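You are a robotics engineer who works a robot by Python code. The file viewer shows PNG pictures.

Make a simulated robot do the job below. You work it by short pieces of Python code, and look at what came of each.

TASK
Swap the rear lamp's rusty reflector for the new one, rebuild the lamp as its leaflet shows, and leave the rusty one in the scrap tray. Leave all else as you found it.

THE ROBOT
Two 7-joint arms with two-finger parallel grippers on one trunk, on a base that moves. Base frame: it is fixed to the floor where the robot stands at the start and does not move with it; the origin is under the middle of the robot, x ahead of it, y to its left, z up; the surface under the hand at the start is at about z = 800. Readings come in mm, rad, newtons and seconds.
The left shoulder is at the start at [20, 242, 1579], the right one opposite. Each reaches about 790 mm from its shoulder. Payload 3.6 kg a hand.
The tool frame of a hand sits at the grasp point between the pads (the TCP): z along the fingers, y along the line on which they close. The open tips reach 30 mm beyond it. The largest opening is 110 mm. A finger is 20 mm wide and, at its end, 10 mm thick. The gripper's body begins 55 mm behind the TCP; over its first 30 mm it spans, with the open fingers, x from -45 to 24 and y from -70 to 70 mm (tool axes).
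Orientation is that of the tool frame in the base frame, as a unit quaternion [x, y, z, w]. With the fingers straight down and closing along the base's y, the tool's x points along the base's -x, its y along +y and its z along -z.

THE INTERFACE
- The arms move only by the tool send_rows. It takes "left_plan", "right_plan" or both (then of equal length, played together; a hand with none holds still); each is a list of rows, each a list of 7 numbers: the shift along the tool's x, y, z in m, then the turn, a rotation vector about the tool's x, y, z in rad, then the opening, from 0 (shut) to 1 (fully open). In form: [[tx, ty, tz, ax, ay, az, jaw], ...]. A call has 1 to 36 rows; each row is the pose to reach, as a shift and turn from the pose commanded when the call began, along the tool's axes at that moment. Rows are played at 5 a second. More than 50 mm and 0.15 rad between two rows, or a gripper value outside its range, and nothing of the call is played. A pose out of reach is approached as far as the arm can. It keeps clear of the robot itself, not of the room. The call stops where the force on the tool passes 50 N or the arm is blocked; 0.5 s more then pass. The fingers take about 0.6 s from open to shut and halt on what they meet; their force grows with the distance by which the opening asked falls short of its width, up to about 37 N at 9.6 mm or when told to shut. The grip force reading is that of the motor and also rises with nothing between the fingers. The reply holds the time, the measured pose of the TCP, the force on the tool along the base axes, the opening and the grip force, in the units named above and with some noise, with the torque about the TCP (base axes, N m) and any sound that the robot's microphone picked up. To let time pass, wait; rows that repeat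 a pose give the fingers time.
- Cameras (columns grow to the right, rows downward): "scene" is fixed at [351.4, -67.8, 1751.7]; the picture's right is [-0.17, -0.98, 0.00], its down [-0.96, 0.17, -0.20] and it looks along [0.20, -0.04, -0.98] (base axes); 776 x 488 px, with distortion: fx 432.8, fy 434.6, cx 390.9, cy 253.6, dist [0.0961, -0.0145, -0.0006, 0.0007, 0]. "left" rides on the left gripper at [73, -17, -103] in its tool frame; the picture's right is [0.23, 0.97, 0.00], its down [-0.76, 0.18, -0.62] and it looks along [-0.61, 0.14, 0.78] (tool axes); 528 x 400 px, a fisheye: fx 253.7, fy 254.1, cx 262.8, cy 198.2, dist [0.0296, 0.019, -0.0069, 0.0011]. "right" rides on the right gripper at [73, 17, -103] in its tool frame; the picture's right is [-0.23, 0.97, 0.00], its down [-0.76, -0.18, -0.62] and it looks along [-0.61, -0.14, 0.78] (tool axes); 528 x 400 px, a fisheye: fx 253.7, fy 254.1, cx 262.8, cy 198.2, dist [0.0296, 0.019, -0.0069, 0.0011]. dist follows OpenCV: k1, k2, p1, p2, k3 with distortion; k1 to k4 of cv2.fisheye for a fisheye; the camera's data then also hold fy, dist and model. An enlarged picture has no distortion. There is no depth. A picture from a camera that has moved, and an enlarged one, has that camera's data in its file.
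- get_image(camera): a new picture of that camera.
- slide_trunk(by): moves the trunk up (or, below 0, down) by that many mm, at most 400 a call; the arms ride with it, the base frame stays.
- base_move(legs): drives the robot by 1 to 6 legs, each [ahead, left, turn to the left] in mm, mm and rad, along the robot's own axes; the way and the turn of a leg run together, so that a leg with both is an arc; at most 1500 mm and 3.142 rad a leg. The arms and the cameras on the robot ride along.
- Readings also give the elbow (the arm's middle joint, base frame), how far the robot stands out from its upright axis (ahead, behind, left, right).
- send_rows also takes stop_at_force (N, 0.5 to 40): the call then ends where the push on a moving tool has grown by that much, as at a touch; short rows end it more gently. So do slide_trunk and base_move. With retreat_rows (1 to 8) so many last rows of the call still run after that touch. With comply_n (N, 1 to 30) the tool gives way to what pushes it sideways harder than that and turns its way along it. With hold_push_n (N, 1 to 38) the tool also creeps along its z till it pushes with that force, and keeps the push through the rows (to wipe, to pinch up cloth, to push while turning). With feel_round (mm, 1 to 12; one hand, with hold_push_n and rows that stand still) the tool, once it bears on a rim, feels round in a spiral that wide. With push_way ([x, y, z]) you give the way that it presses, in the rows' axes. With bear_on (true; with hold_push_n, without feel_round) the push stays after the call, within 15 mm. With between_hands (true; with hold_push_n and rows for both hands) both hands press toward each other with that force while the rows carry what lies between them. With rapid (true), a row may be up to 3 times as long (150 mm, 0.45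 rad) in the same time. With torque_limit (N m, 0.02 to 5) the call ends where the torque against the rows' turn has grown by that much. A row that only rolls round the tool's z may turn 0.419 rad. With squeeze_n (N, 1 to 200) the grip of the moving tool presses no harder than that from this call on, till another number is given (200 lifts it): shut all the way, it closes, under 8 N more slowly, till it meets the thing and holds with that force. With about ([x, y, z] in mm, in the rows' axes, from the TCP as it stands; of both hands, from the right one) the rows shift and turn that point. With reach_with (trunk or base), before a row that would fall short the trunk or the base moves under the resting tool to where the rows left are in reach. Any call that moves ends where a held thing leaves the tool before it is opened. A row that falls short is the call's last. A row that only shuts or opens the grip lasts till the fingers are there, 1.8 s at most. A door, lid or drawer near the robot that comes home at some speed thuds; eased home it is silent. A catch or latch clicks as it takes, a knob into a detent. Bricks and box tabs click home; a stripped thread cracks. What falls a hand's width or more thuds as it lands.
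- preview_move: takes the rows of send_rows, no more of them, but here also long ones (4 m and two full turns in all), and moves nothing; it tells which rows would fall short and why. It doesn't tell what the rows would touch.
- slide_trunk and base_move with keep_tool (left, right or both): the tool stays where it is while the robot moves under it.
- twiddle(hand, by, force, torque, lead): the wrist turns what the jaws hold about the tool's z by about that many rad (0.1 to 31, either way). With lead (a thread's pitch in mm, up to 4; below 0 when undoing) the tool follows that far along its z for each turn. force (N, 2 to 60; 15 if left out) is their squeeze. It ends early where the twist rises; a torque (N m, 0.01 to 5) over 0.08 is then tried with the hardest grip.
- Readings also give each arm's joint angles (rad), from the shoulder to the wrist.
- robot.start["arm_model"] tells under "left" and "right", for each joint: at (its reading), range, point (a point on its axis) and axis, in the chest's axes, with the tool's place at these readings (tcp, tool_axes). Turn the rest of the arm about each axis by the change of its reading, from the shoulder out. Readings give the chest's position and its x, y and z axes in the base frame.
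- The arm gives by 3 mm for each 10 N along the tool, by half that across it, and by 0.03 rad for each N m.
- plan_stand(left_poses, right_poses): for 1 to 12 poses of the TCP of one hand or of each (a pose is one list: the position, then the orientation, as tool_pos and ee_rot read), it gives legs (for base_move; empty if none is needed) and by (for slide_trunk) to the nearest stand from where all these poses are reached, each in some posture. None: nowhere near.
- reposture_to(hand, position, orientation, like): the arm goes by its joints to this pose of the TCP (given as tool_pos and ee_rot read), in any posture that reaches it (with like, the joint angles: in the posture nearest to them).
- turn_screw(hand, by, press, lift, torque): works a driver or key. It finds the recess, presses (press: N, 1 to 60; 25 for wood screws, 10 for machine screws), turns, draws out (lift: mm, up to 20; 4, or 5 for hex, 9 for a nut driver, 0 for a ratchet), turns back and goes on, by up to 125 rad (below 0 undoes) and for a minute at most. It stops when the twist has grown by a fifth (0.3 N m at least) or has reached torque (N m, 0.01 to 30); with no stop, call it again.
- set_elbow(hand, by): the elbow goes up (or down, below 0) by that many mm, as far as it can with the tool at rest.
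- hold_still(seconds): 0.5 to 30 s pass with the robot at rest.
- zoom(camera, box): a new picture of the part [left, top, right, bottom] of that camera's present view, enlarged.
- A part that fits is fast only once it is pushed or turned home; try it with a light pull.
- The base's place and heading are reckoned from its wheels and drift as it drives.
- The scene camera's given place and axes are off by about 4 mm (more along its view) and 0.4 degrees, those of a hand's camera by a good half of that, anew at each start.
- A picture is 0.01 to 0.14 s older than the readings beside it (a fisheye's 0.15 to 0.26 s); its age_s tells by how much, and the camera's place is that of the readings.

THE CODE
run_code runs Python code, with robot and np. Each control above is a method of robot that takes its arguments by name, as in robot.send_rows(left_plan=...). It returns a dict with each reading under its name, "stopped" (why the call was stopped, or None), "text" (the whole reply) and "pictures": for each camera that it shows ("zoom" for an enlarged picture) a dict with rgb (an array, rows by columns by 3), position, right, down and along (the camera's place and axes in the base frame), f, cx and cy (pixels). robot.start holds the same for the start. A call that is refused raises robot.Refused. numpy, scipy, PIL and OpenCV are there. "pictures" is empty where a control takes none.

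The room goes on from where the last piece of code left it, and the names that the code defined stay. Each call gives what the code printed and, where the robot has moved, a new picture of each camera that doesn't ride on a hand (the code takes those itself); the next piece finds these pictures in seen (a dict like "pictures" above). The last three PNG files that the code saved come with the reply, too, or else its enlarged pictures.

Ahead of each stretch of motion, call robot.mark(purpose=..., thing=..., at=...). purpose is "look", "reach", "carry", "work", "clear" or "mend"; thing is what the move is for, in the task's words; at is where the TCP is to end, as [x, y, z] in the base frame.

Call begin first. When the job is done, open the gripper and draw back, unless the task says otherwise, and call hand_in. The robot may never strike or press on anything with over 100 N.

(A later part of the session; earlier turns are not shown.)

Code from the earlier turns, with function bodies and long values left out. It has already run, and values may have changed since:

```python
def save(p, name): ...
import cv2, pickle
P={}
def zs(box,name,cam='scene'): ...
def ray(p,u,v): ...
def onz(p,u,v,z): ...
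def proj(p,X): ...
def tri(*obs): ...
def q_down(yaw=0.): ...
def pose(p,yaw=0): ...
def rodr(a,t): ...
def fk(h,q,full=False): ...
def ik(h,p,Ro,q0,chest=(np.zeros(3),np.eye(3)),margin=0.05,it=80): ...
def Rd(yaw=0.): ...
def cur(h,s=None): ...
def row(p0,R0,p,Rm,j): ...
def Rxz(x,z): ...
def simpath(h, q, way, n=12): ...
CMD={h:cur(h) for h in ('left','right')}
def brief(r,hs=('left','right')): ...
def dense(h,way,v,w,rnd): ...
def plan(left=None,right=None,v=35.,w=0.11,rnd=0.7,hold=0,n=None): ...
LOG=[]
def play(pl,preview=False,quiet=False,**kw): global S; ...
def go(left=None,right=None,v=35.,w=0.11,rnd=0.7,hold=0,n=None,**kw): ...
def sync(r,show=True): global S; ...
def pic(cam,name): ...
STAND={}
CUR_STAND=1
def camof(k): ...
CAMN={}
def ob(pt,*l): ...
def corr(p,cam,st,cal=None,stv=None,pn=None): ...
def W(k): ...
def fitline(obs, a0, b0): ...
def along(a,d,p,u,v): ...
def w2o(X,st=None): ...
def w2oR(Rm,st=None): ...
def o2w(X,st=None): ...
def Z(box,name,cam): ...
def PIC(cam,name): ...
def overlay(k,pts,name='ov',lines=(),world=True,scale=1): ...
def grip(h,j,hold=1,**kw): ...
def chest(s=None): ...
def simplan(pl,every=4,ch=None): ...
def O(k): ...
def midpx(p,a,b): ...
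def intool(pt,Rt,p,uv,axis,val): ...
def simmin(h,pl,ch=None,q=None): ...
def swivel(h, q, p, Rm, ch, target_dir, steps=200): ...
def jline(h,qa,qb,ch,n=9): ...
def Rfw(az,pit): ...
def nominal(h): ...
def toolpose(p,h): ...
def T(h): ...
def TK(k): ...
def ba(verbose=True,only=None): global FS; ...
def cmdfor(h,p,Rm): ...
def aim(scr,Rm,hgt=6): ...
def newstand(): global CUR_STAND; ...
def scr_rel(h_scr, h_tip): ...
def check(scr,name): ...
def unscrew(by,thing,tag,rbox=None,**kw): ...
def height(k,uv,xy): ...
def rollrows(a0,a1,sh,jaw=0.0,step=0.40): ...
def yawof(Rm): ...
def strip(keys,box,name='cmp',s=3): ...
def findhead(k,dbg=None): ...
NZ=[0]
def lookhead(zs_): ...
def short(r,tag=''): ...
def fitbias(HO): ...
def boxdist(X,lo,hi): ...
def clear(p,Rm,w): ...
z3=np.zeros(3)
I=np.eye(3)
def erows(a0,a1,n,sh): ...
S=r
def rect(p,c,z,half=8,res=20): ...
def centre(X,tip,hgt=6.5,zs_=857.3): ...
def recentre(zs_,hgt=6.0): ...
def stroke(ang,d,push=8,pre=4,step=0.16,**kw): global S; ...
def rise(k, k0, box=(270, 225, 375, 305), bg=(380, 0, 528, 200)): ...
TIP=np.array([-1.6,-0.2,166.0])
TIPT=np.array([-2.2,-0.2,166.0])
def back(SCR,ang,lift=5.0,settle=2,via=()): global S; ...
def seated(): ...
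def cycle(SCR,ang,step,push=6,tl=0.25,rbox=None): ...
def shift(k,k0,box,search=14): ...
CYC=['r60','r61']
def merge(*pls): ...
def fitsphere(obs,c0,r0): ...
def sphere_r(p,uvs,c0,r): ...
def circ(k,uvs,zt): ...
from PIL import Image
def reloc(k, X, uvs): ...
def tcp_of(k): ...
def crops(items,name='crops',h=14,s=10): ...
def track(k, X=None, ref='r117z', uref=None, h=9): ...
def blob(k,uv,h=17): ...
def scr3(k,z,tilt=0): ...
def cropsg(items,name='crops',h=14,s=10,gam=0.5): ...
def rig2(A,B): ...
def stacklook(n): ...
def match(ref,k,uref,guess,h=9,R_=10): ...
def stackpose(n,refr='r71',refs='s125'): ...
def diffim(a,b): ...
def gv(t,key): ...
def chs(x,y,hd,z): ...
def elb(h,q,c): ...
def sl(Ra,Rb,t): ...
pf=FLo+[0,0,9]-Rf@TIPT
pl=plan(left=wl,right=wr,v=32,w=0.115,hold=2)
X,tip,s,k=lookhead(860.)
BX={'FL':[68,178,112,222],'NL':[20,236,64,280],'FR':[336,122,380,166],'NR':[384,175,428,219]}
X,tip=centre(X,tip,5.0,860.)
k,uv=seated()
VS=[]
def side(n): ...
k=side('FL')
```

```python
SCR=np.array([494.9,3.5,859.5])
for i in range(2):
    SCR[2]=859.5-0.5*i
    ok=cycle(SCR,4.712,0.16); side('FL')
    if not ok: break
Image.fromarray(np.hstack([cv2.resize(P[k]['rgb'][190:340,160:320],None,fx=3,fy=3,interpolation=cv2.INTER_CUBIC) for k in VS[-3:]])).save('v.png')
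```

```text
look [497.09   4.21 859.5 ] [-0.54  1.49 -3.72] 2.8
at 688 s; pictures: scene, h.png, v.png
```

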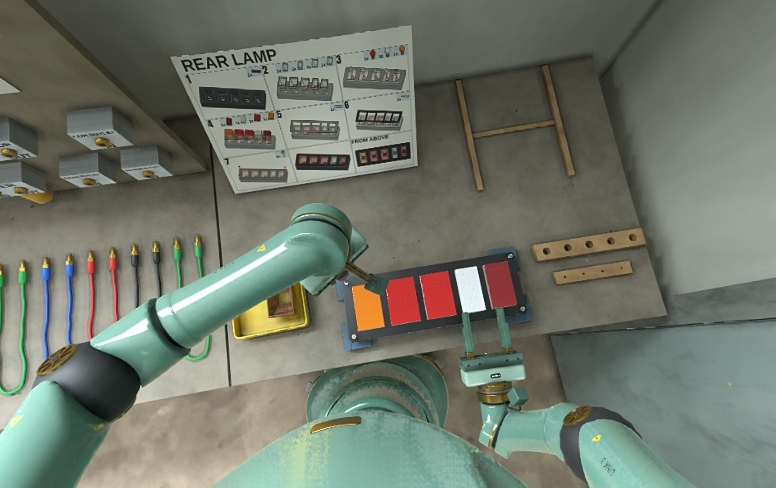

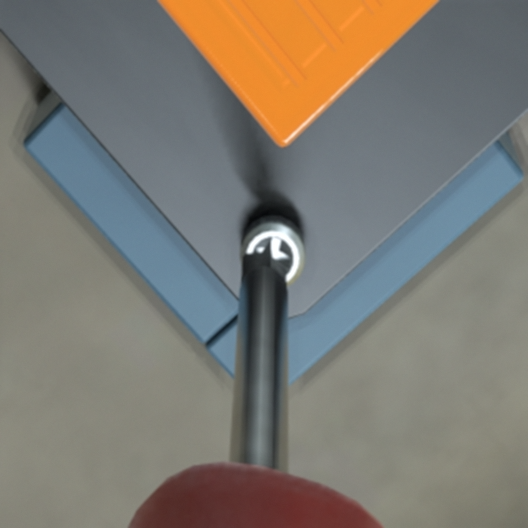

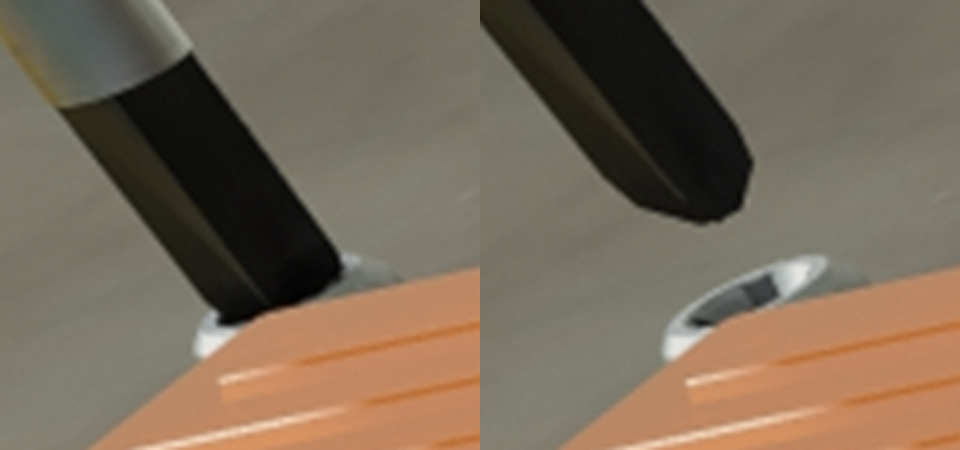

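```python
def tight(n,ang=4.712,step=0.16,tl=0.25,push=6,doback=True,bk=None):
    if doback:
        r=back(SCR,-(bk or ang),lift=5)
        if r['stopped']: short(r,'back'); return None
    X,tip,s,k=lookhead(SCR[2]); print('look',X,X-tip,round(s,1))
    if np.linalg.norm((X-tip)[:2])>3 or s<2.3: save(P[k],'h.png'); return None
    r=stroke(ang,X-tip,step=step,pre=3,push=push,torque_limit=tl)
    k,uv=seated(); print('   head at',uv); save(P[k],'h.png'); side(n)
    return r
def showside(ks,box,s=3):
    Image.fromarray(np.hstack([cv2.resize(P[k]['rgb'][box[1]:box[3],box[0]:box[2]],None,fx=s,fy=s,interpolation=cv2.INTER_CUBIC) for k in ks])).save('v.png')
r=tight('FL',doback=False)
if r and not r['stopped']:
    SCR[2]=859.0; r=tight('FL')
showside(['v1FL']+VS[-2:],[160,190,320,340])
```

```text
look [497.09   4.21 859.5 ] [-0.54  1.49 -3.72] 2.8
turn t 695.1 None tip [495.08   5.33 855.  ] ax [-0.29  0.64] F [0.2, 1.5, 4.3] T [0.21, 0.04, 0.0] q2,7 0.14 -2.251 []
   head at (266, 256)
look [495.27   3.32 859.  ] [-0.61  1.2  -4.21] 2.9
turn t 705.8 None tip [494.81   2.55 856.78] ax [0.21 0.38] F [-1.2, 0.2, 6.9] T [0.17, 0.08, 0.04] q2,7 0.141 -2.248 []
   head at (266, 255)
at 706 s; pictures: scene, h.png, v.png
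```

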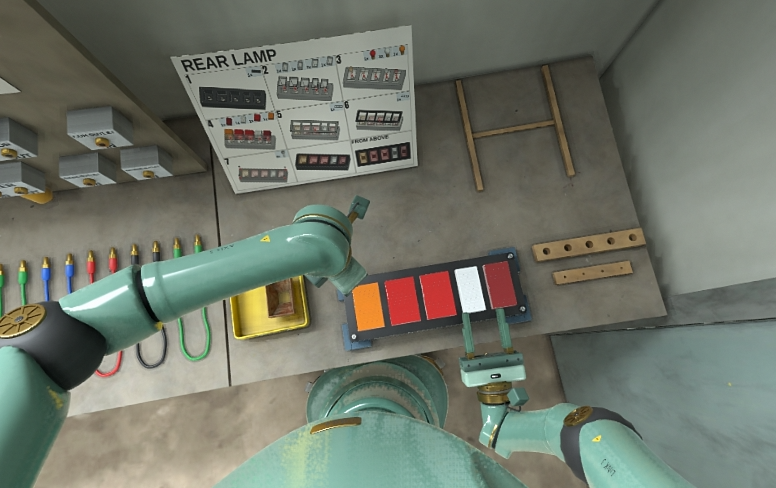

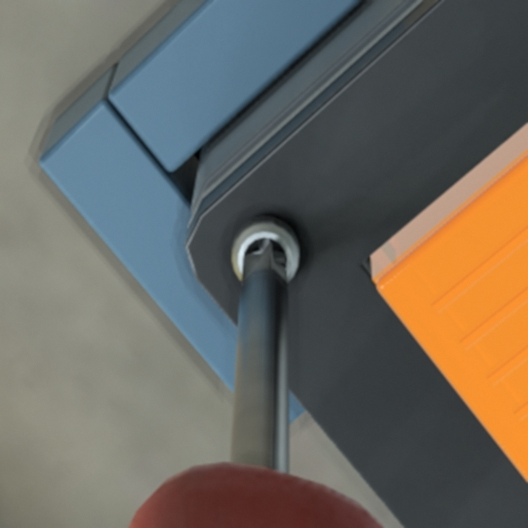

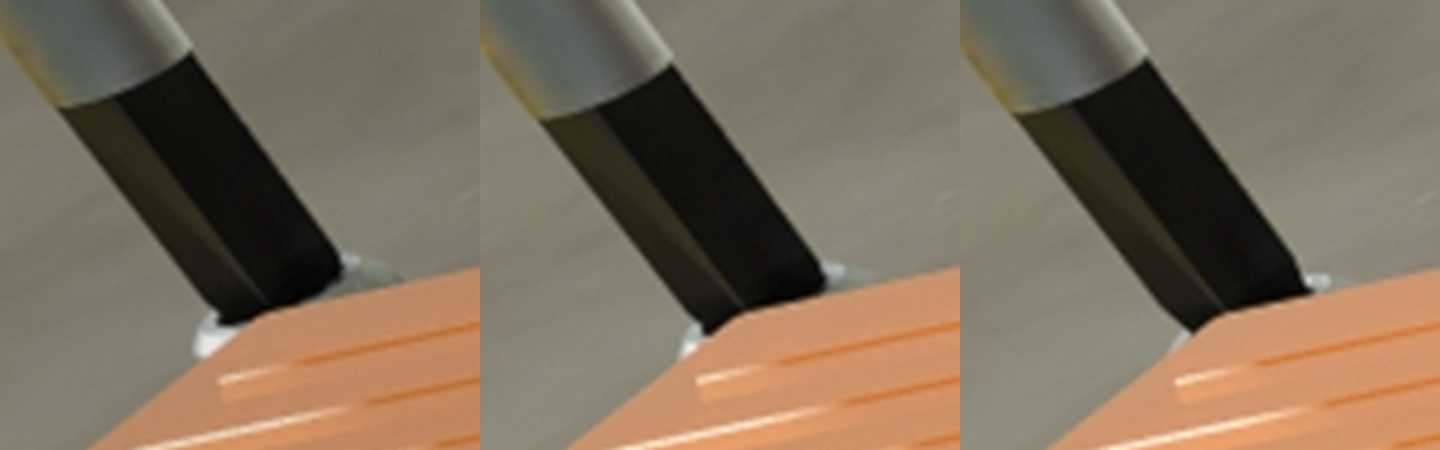

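```python
print(NZ)
ks=['h35','h41','h%d'%(NZ[0]-6),'h%d'%(NZ[0]-2),'h%d'%NZ[0]]
row1=np.hstack([cv2.resize(P[k]['rgb'][200:320,213:313],None,fx=3,fy=3,interpolation=cv2.INTER_CUBIC) for k in ks])
ks2=['h34','h40','h%d'%(NZ[0]-7),'h%d'%(NZ[0]-3),'h%d'%(NZ[0]-1)]
row2=np.hstack([cv2.resize(P[k]['rgb'][200:320,213:313],None,fx=3,fy=3,interpolation=cv2.INTER_CUBIC) for k in ks2])
row3=np.hstack([cv2.resize(P[k]['rgb'][420:528,213:313],None,fx=3,fy=3,interpolation=cv2.INTER_CUBIC) for k in ks])
Image.fromarray(np.vstack([row1,row2,row3])).save('cmp.png'); print(ks,ks2, proj(TK(ks[-1]),TIP))
```

```text
[49]
['h35', 'h41', 'h43', 'h47', 'h49'] ['h34', 'h40', 'h42', 'h46', 'h48'] [[262.21 256.94]]
at 706 s; pictures: cmp.png
```

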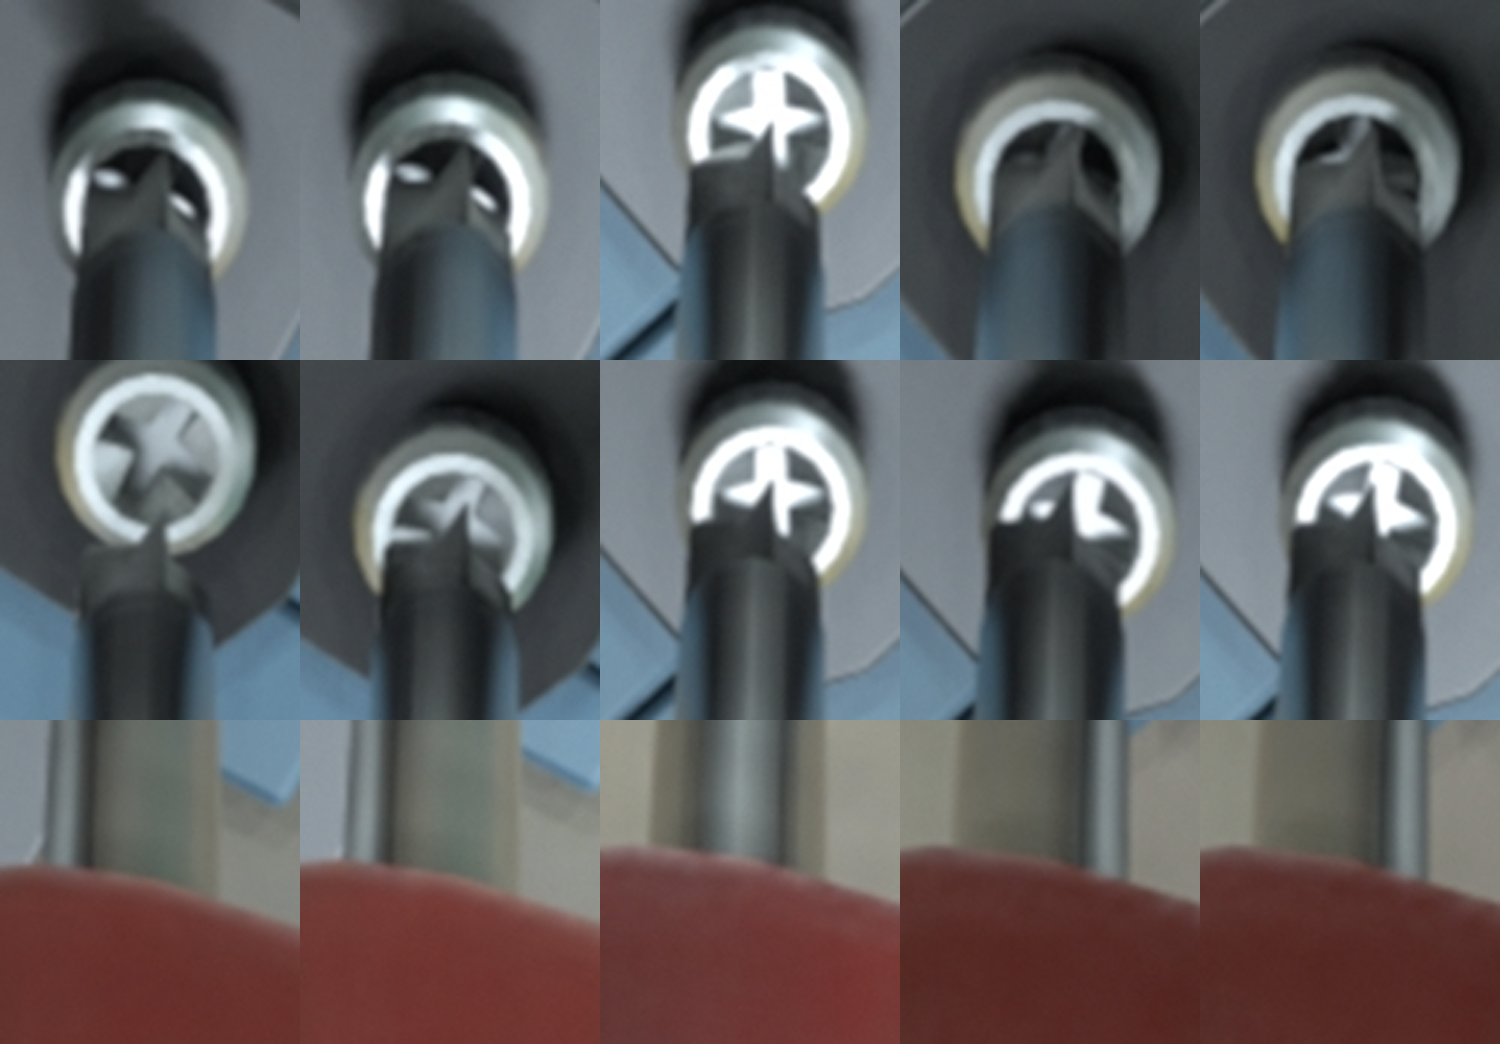

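```python
k=TK('h49')
a=intool(z3,I,k,(262,277.3),2,160); b=intool(z3,I,k,(264.7,268.7),2,160); print(b-a)
a2=intool(z3,I,k,(262,470),2,128); b2=intool(z3,I,k,(262.5,463.5),2,128); print(b2-a2)
dT=np.r_[(b-a)[:2],0]; TIP=TIP+dT; TIPT=TIPT+dT; print(TIP,TIPT)
SCR=np.array([495.0,3.3,858.5])
r=tight('FL')
showside(VS[-3:],[160,190,320,340])
```

```text
[1.16 0.12 0.  ]
[ 0.82 -0.12 -0.  ]
[ -0.44  -0.08 166.  ] [ -1.04  -0.08 166.  ]
look [495.96   4.   858.5 ] [-0.93  1.67 -3.37] 3.0
turn t 716.5 None tip [494.13   3.72 854.18] ax [0.12 0.5 ] F [0.2, 0.2, 6.7] T [0.05, -0.01, 0.02] q2,7 0.141 -2.246 []
   head at (265, 258)
at 717 s; pictures: scene, h.png, v.png
```

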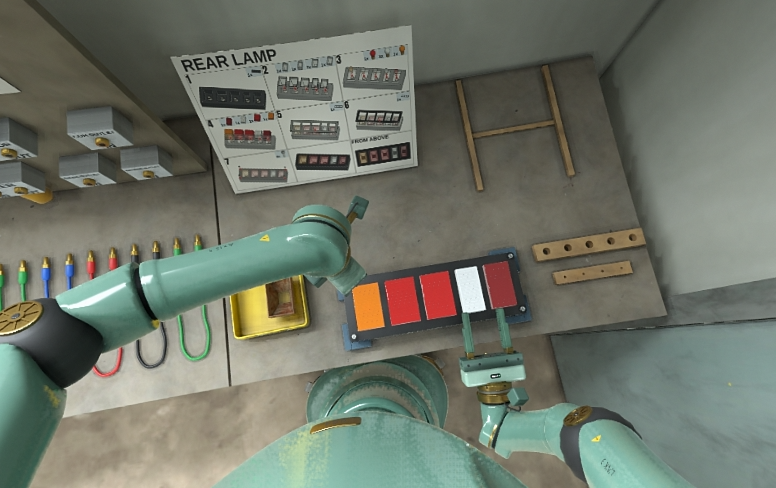

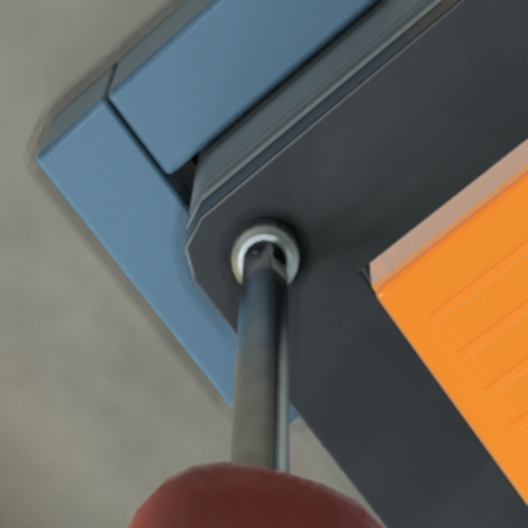

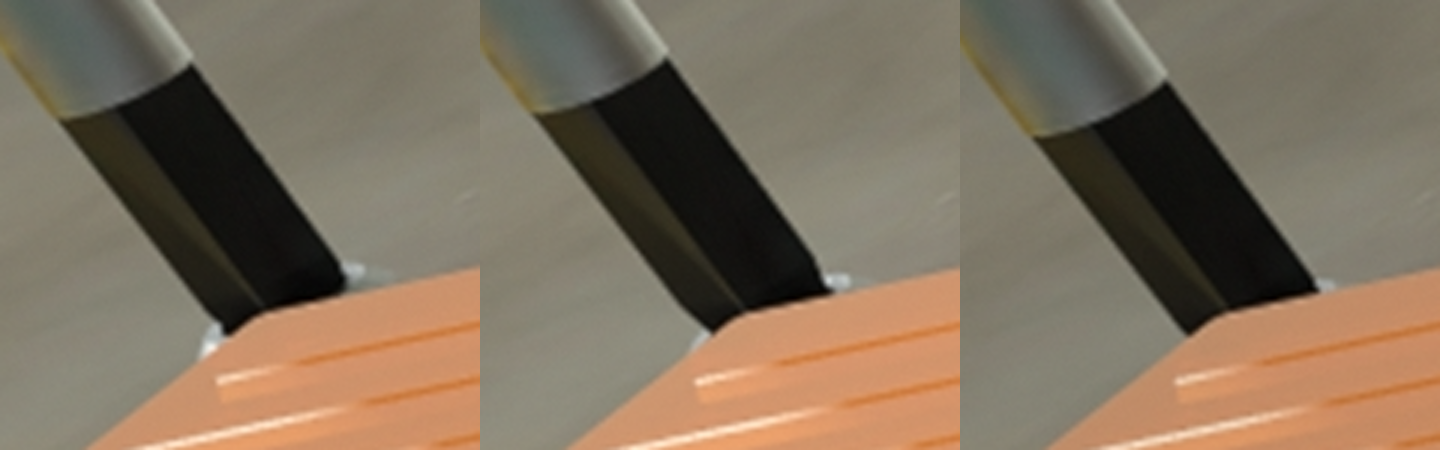

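```python
def turnrows(angs,d=(0,0,0),push=8,tl=0.25,pre=0):
    global S
    p0,R0=CMD['left']; sh=R0.T@np.r_[np.array(d)[:2],0]; sh[2]=0
    rows=[]
    for a in np.r_[np.zeros(pre),angs]:
        s=sh+TIPT-rodr([0,0,1],a)@TIPT; rows.append([float(s[0])/1000,float(s[1])/1000,0.,0.,0.,float(a),0.])
    q7=S['left_joint angles'][6]; y0=yawof(cur('left')[1])
    kw={} if tl is None else dict(torque_limit=tl)
    r=robot.send_rows(left_plan=rows,hold_push_n=push,**kw); S=r; LOG.append(r['text'])
    ang=angs[-1]; pt,Rt=T('left'); Re=R0@rodr([0,0,1],ang); pe=p0+R0@(sh+TIPT)-Re@TIPT
    CMD['left']=(np.r_[pe[:2],pt[2]-0.2*max(0,r['left_contact_force'][2])],Re) if not r['stopped'] else (pt,Rt)
    short(r,'turn'); print('   turned',round((y0-yawof(cur('left')[1]))%(2*np.pi),3),'w',r['left_gripper_width']); return r
SCR[2]=858.0
r=back(SCR,-4.712,lift=5); assert not r['stopped']
X,tip,s,k=lookhead(SCR[2]); print('look',X,X-tip,round(s,1)); assert np.linalg.norm((X-tip)[:2])<3 and s>2.3
r=turnrows(np.cumsum(np.r_[[0.14]*10,[0.1]*23]),X-tip,pre=3)
k,uv=seated(); print(uv); save(P[k],'h.png'); side('FL'); showside(VS[-3:],[160,190,320,340])
```

```text
look [496.3    3.39 858.  ] [-0.5   1.53 -4.98] 2.9
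turn t 727.7 None tip [494.35   3.22 854.76] ax [-0.51  0.08] F [0.2, 0.7, 5.2] T [0.15, 0.09, -0.03] q2,7 0.143 -1.244 []
   turned 3.698 w 31.8
(266, 255)
at 728 s; pictures: scene, h.png, v.png
```

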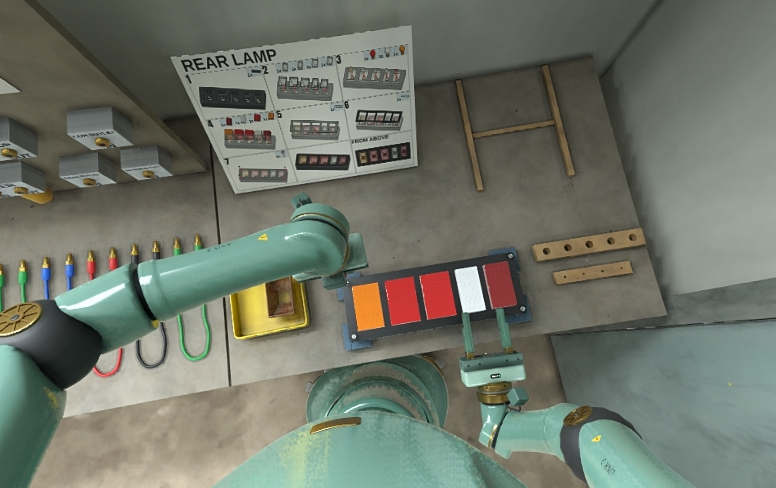

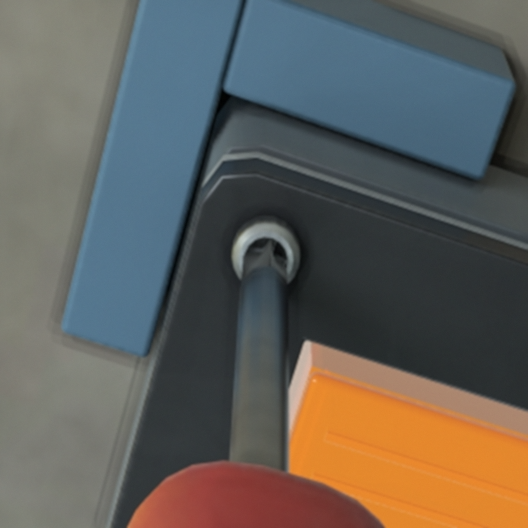

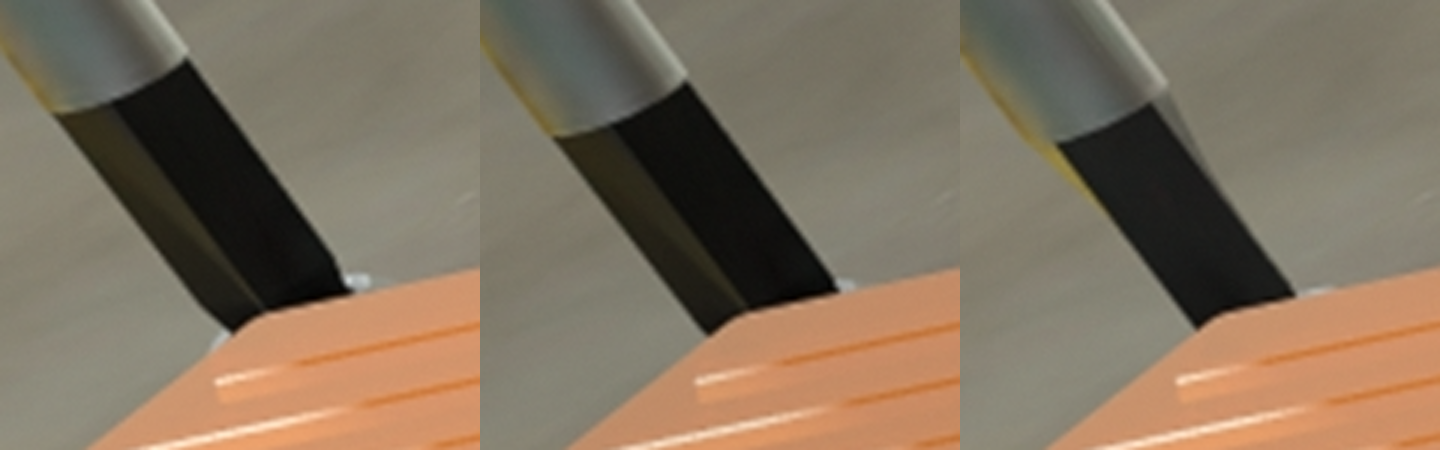

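```python
r=turnrows(np.linspace(0,1.012,13)[1:],push=9)
k,uv=seated(); print(uv); save(P[k],'h.png'); side('FL'); showside(VS[-3:],[160,190,320,340])
```

```text
turn t 730.6 None tip [494.82   3.33 852.89] ax [-0.29  0.44] F [-0.6, 0.6, 8.5] T [0.13, 0.11, 0.02] q2,7 0.138 -2.25 []
   turned 1.014 w 31.7
(265, 255)
at 731 s; pictures: scene, h.png, v.png
```

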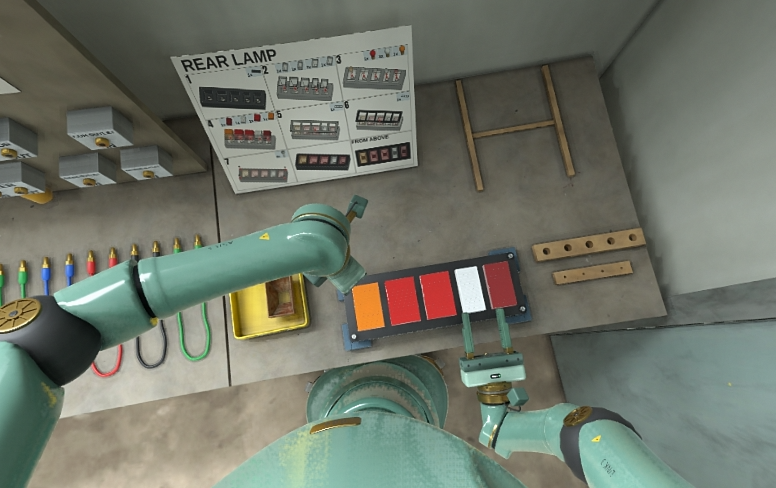

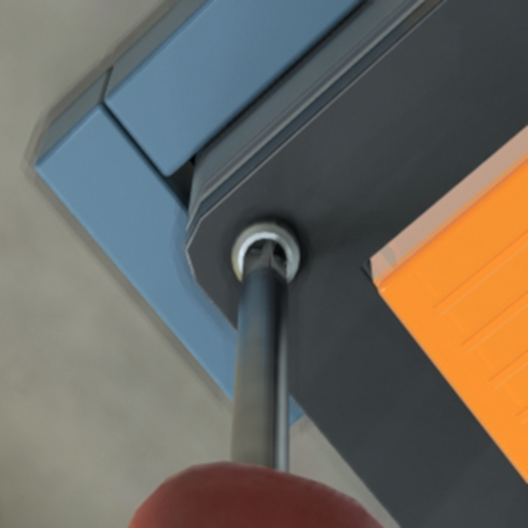

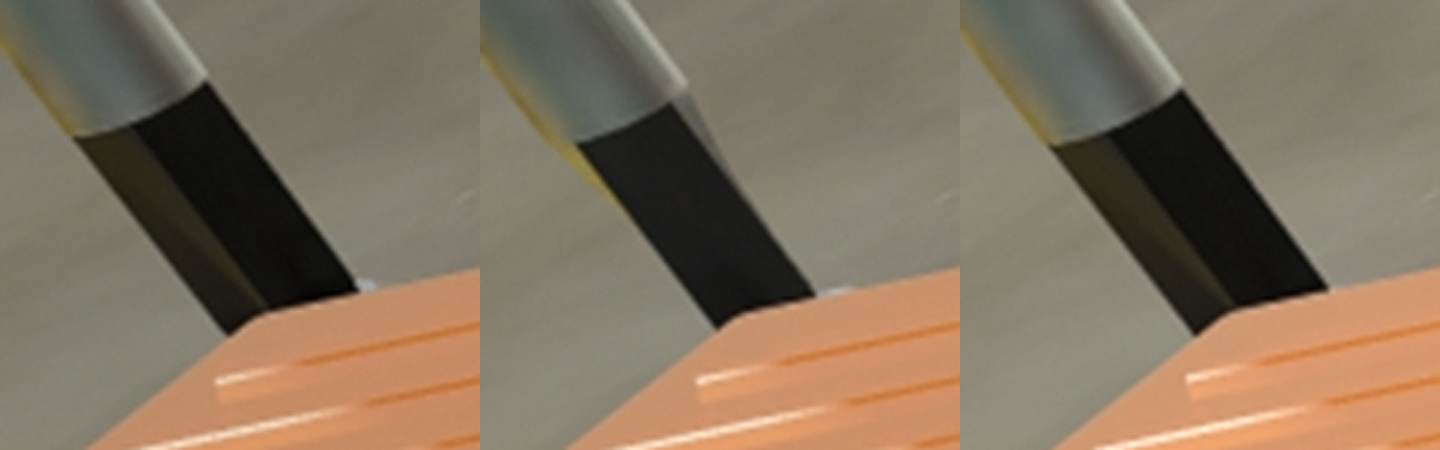

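```python
SCR[2]=857.4
r=back(SCR,-4.712,lift=5); assert not r['stopped']
X,tip,s,k=lookhead(SCR[2]); print('look',X,X-tip,round(s,1)); assert np.linalg.norm((X-tip)[:2])<3 and s>2.3
r=turnrows(np.cumsum([0.075]*32),X-tip,pre=4,push=10,tl=0.2)
k,uv=seated(); print(uv); save(P[k],'h.png'); side('FL'); showside(VS[-3:],[160,190,320,340])
```

```text
look [492.7    4.08 857.4 ] [-1.21  1.58 -2.46] 3.0
turn t 742.0 None tip [495.84   3.03 853.17] ax [0.08 0.31] F [0.0, 0.9, 10.8] T [0.15, -0.05, 0.01] q2,7 0.147 0.061 []
   turned 2.395 w 31.7
(264, 257)
at 742 s; pictures: scene, h.png, v.png
```

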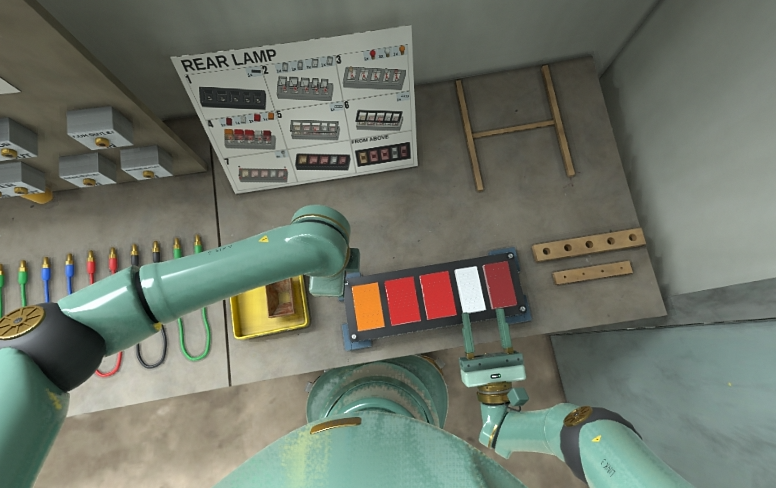

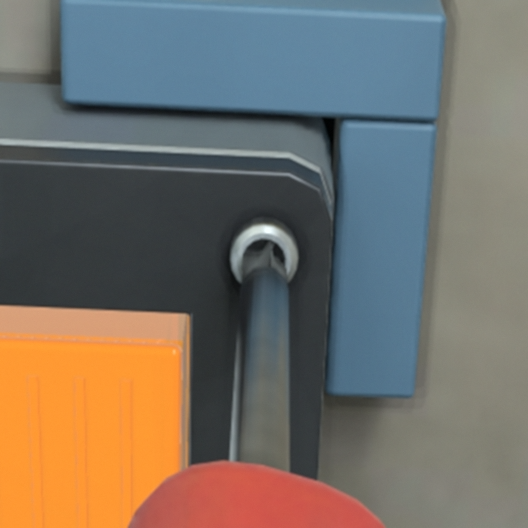

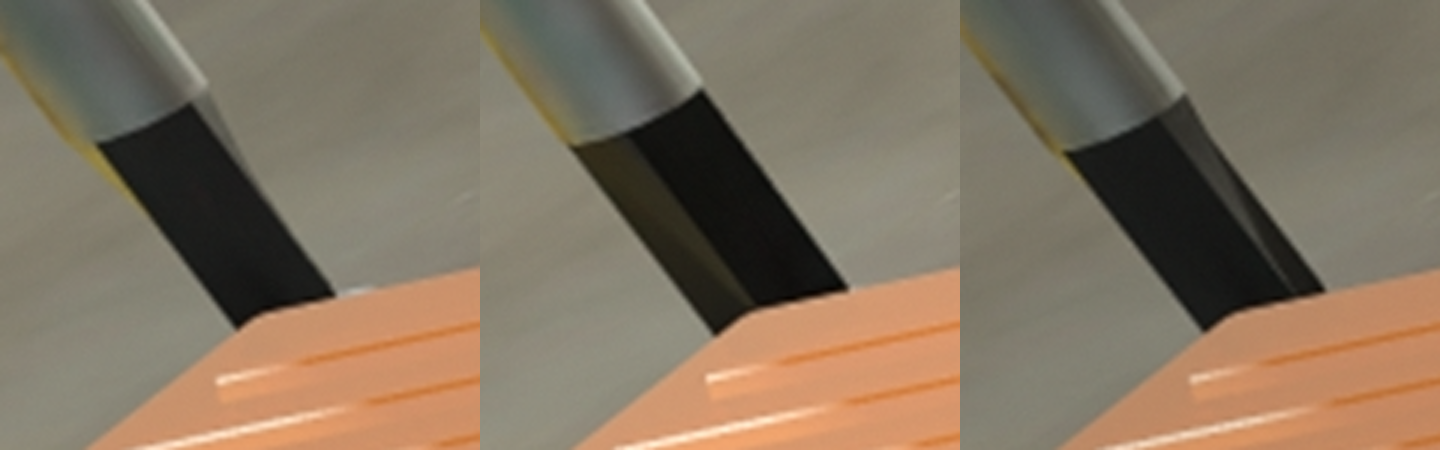

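```python
r=turnrows(np.cumsum([0.07]*33),push=10,tl=0.2)
k,uv=seated(); print(uv); save(P[k],'h.png'); side('FL'); showside(VS[-3:],[160,190,320,340])
```

```text
turn t 749.0 None tip [494.22   2.82 853.11] ax [ 0.09 -0.08] F [-0.1, 1.0, 9.3] T [0.09, -0.02, 0.03] q2,7 0.143 -2.244 []
   turned 2.311 w 31.7
(264, 256)
at 749 s; pictures: scene, h.png, v.png
```

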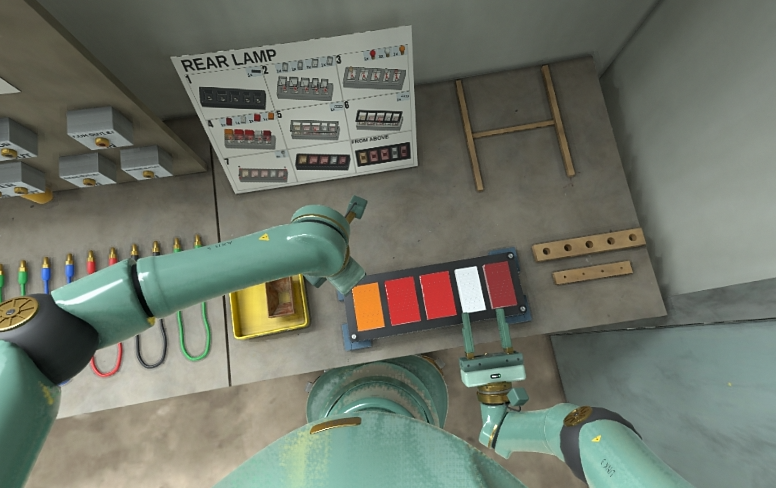

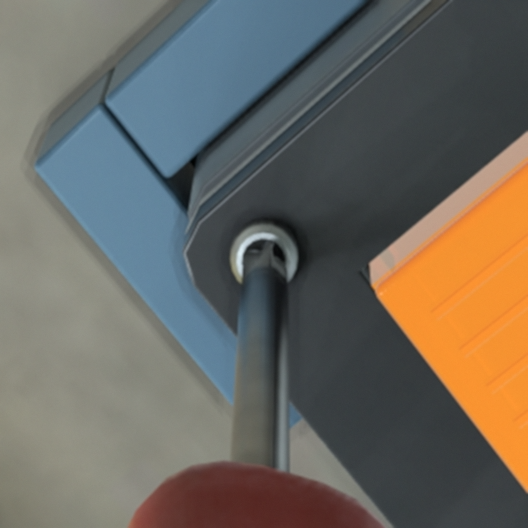

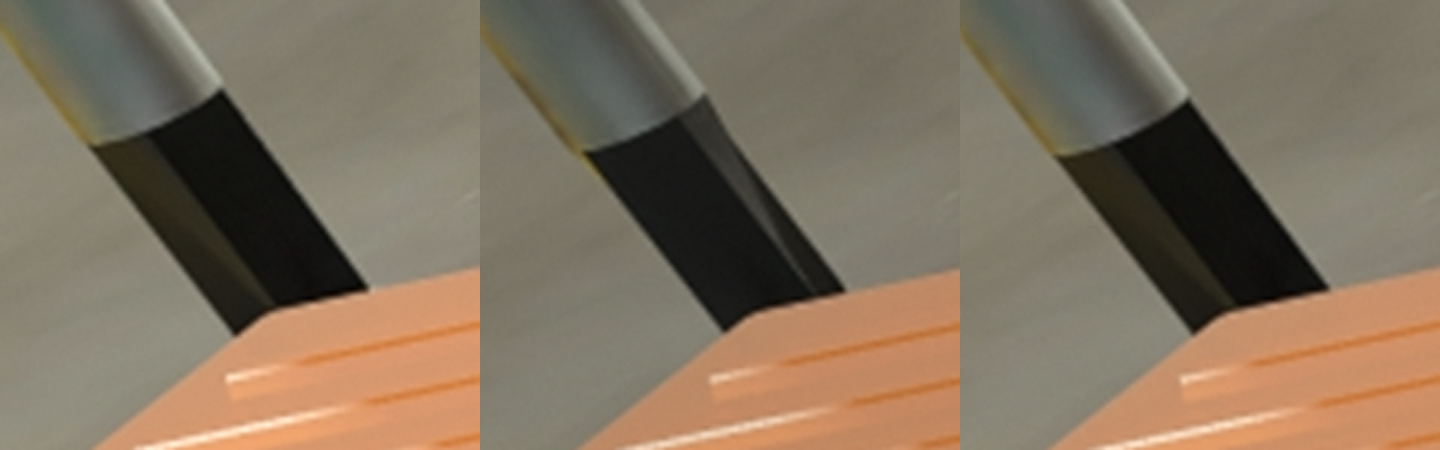

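```python
SCR=np.array([494.4,4.3,857.2])
r=back(SCR,-4.712,lift=5.5); assert not r['stopped']
X,tip,s,k=lookhead(SCR[2]); print('look',X,X-tip,round(s,1)); save(P[k],'h0.png'); assert np.linalg.norm((X-tip)[:2])<3 and s>2.3
r=turnrows(np.cumsum([0.07]*32),X-tip,pre=4,push=10,tl=0.2)
k,uv=seated(); print(uv); save(P[k],'h.png'); side('FL'); showside(VS[-3:],[160,190,320,340])
```

```text
look [493.67   3.68 857.2 ] [-1.17  0.58 -4.5 ] 3.0
turn t 760.3 None tip [495.79   3.6  852.94] ax [0.31 0.27] F [0.1, 0.6, 9.3] T [0.09, 0.02, 0.08] q2,7 0.147 0.232 []
   turned 2.235 w 31.7
(266, 256)
at 760 s; pictures: scene, h0.png, h.png, v.png
```

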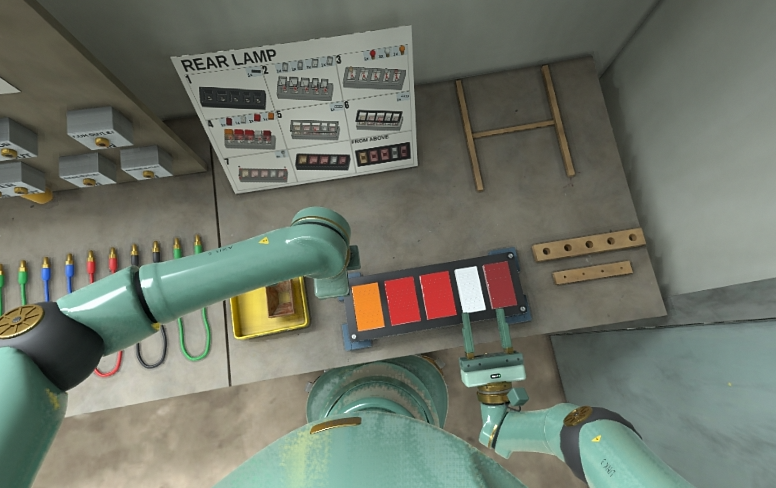

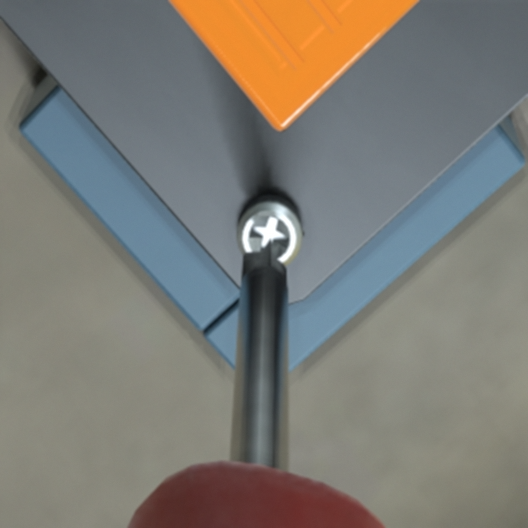

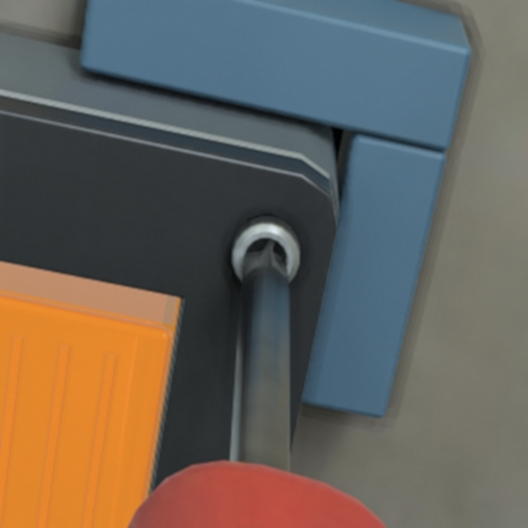

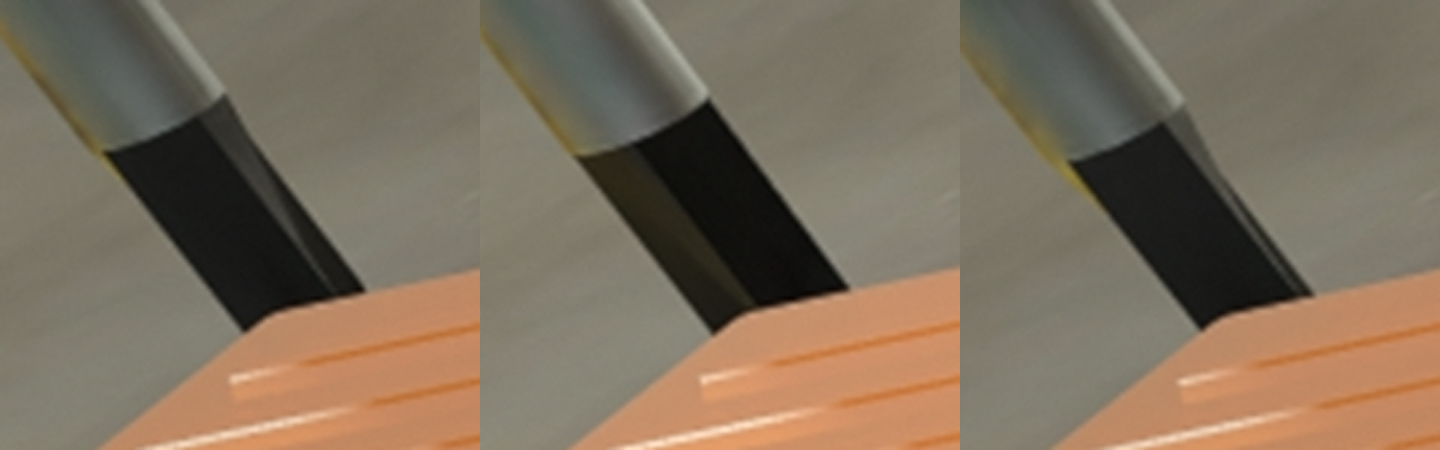

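```python
r=turnrows(np.cumsum([0.05]*30),push=10,tl=0.2)
k,uv=seated(); print(uv); save(P[k],'h.png'); side('FL'); showside(VS[-3:],[160,190,320,340])
```

```text
turn t 767.1 None tip [495.71   2.41 852.76] ax [0.18 0.05] F [0.5, 0.1, 8.8] T [0.15, 0.0, 0.1] q2,7 0.143 -1.274 []
   turned 1.504 w 31.7
(265, 254)
at 767 s; pictures: scene, h.png, v.png
```

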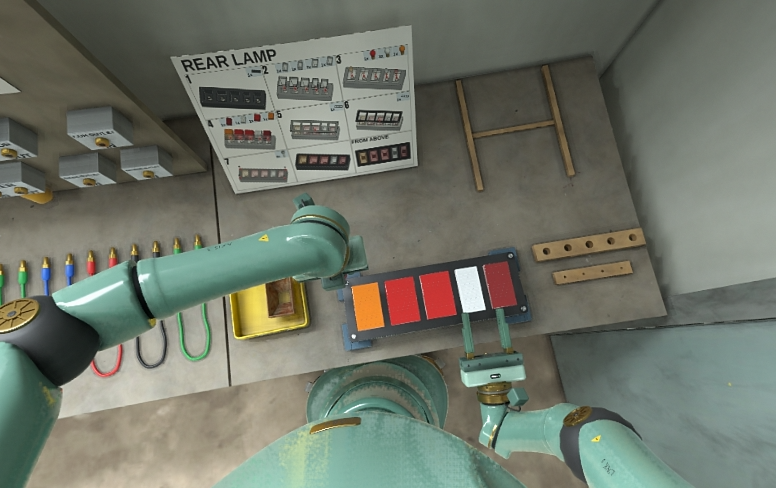

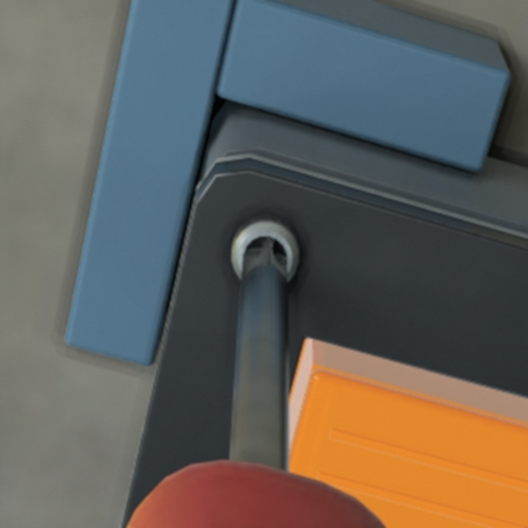

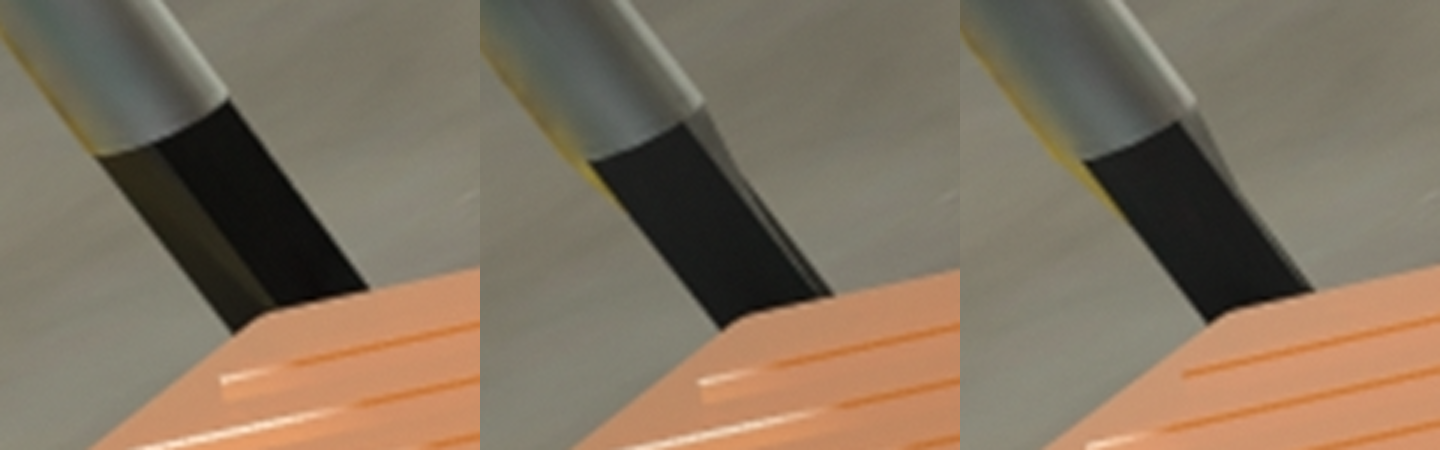

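```python
r=turnrows(np.cumsum([0.05]*20+[0,0]),push=10,tl=0.2)
k,uv=seated(); print(uv); save(P[k],'h.png'); side('FL'); showside(VS[-3:],[160,190,320,340])
Z(BX['NL'],'v1NL','right'); Image.fromarray(np.hstack([P['v0NL']['rgb'],P['v1NL']['rgb']])).save('cmp.png')
```

```text
turn t 771.8 None tip [495.5    3.4  852.46] ax [-0.1   0.58] F [-0.8, 1.0, 7.4] T [0.07, -0.03, 0.11] q2,7 0.133 -2.267 []
   turned 0.992 w 31.7
(265, 253)
at 772 s; pictures: scene, v.png, v1NL.png, cmp.png
```

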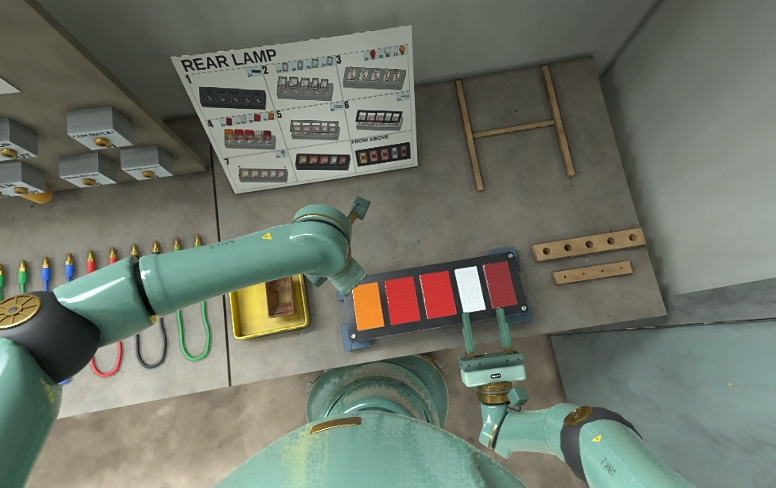

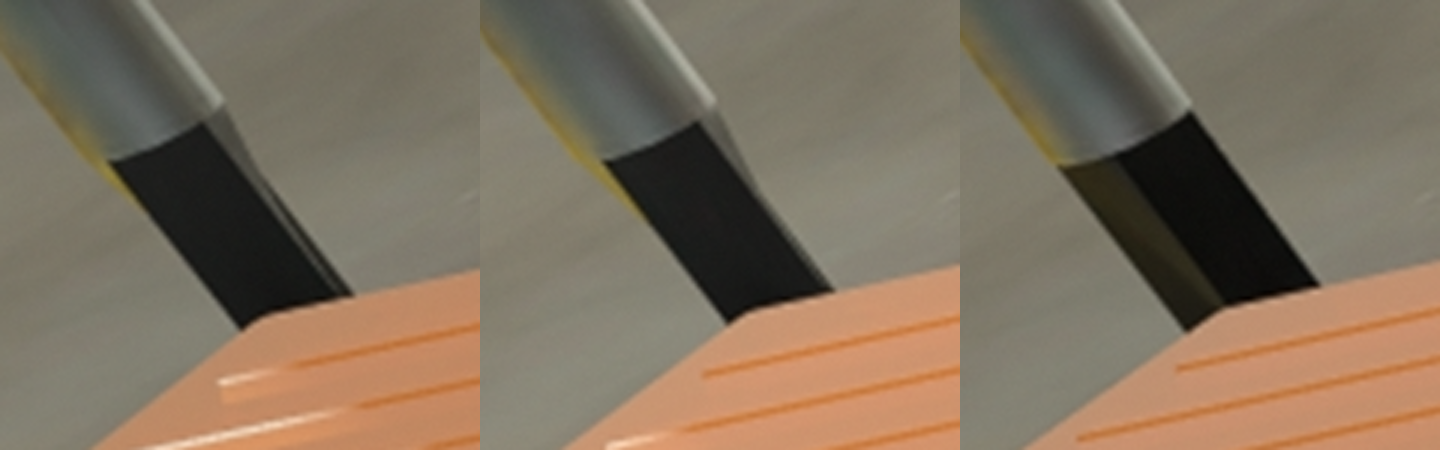

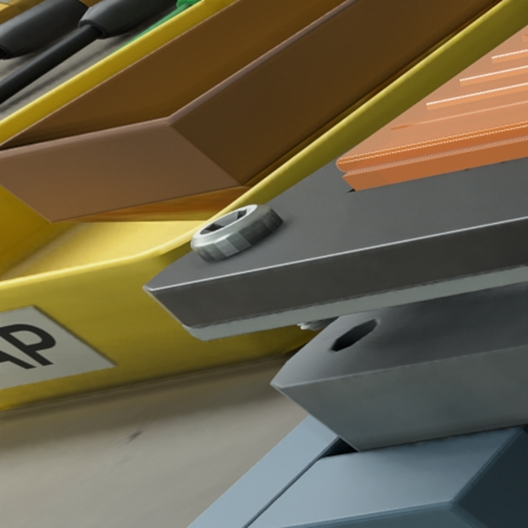

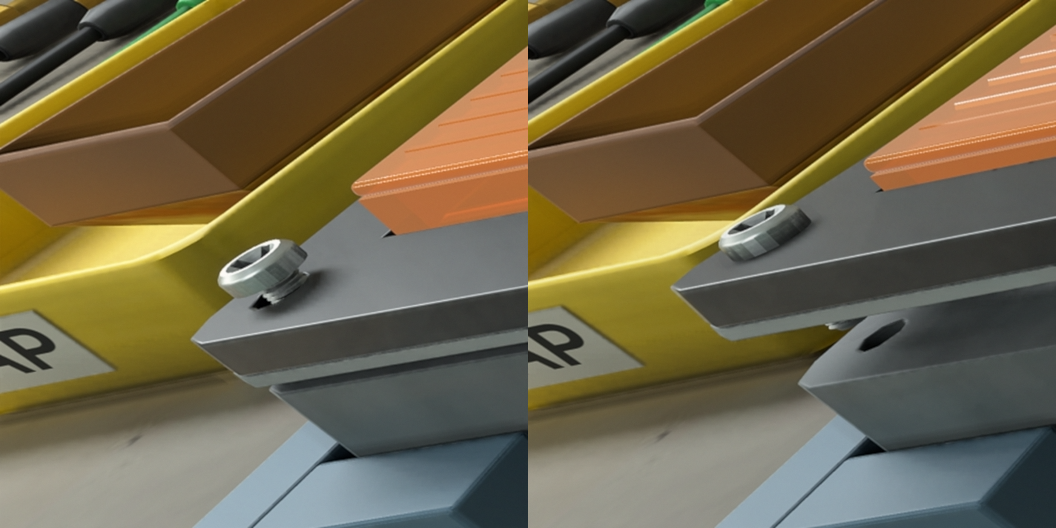

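```python
for n in ('FR','NR'): Z(BX[n],'v1'+n,'right')
Image.fromarray(np.vstack([np.hstack([P['v0FR']['rgb'],P['v1FR']['rgb']]),np.hstack([P['v0NR']['rgb'],P['v1NR']['rgb']])])).save('cmp.png')
Z([20,140,200,320],'r133','right')
Z([330,235,540,360],'s133','scene')
```

```text
at 772 s; pictures: cmp.png, r133.png, s133.png
```

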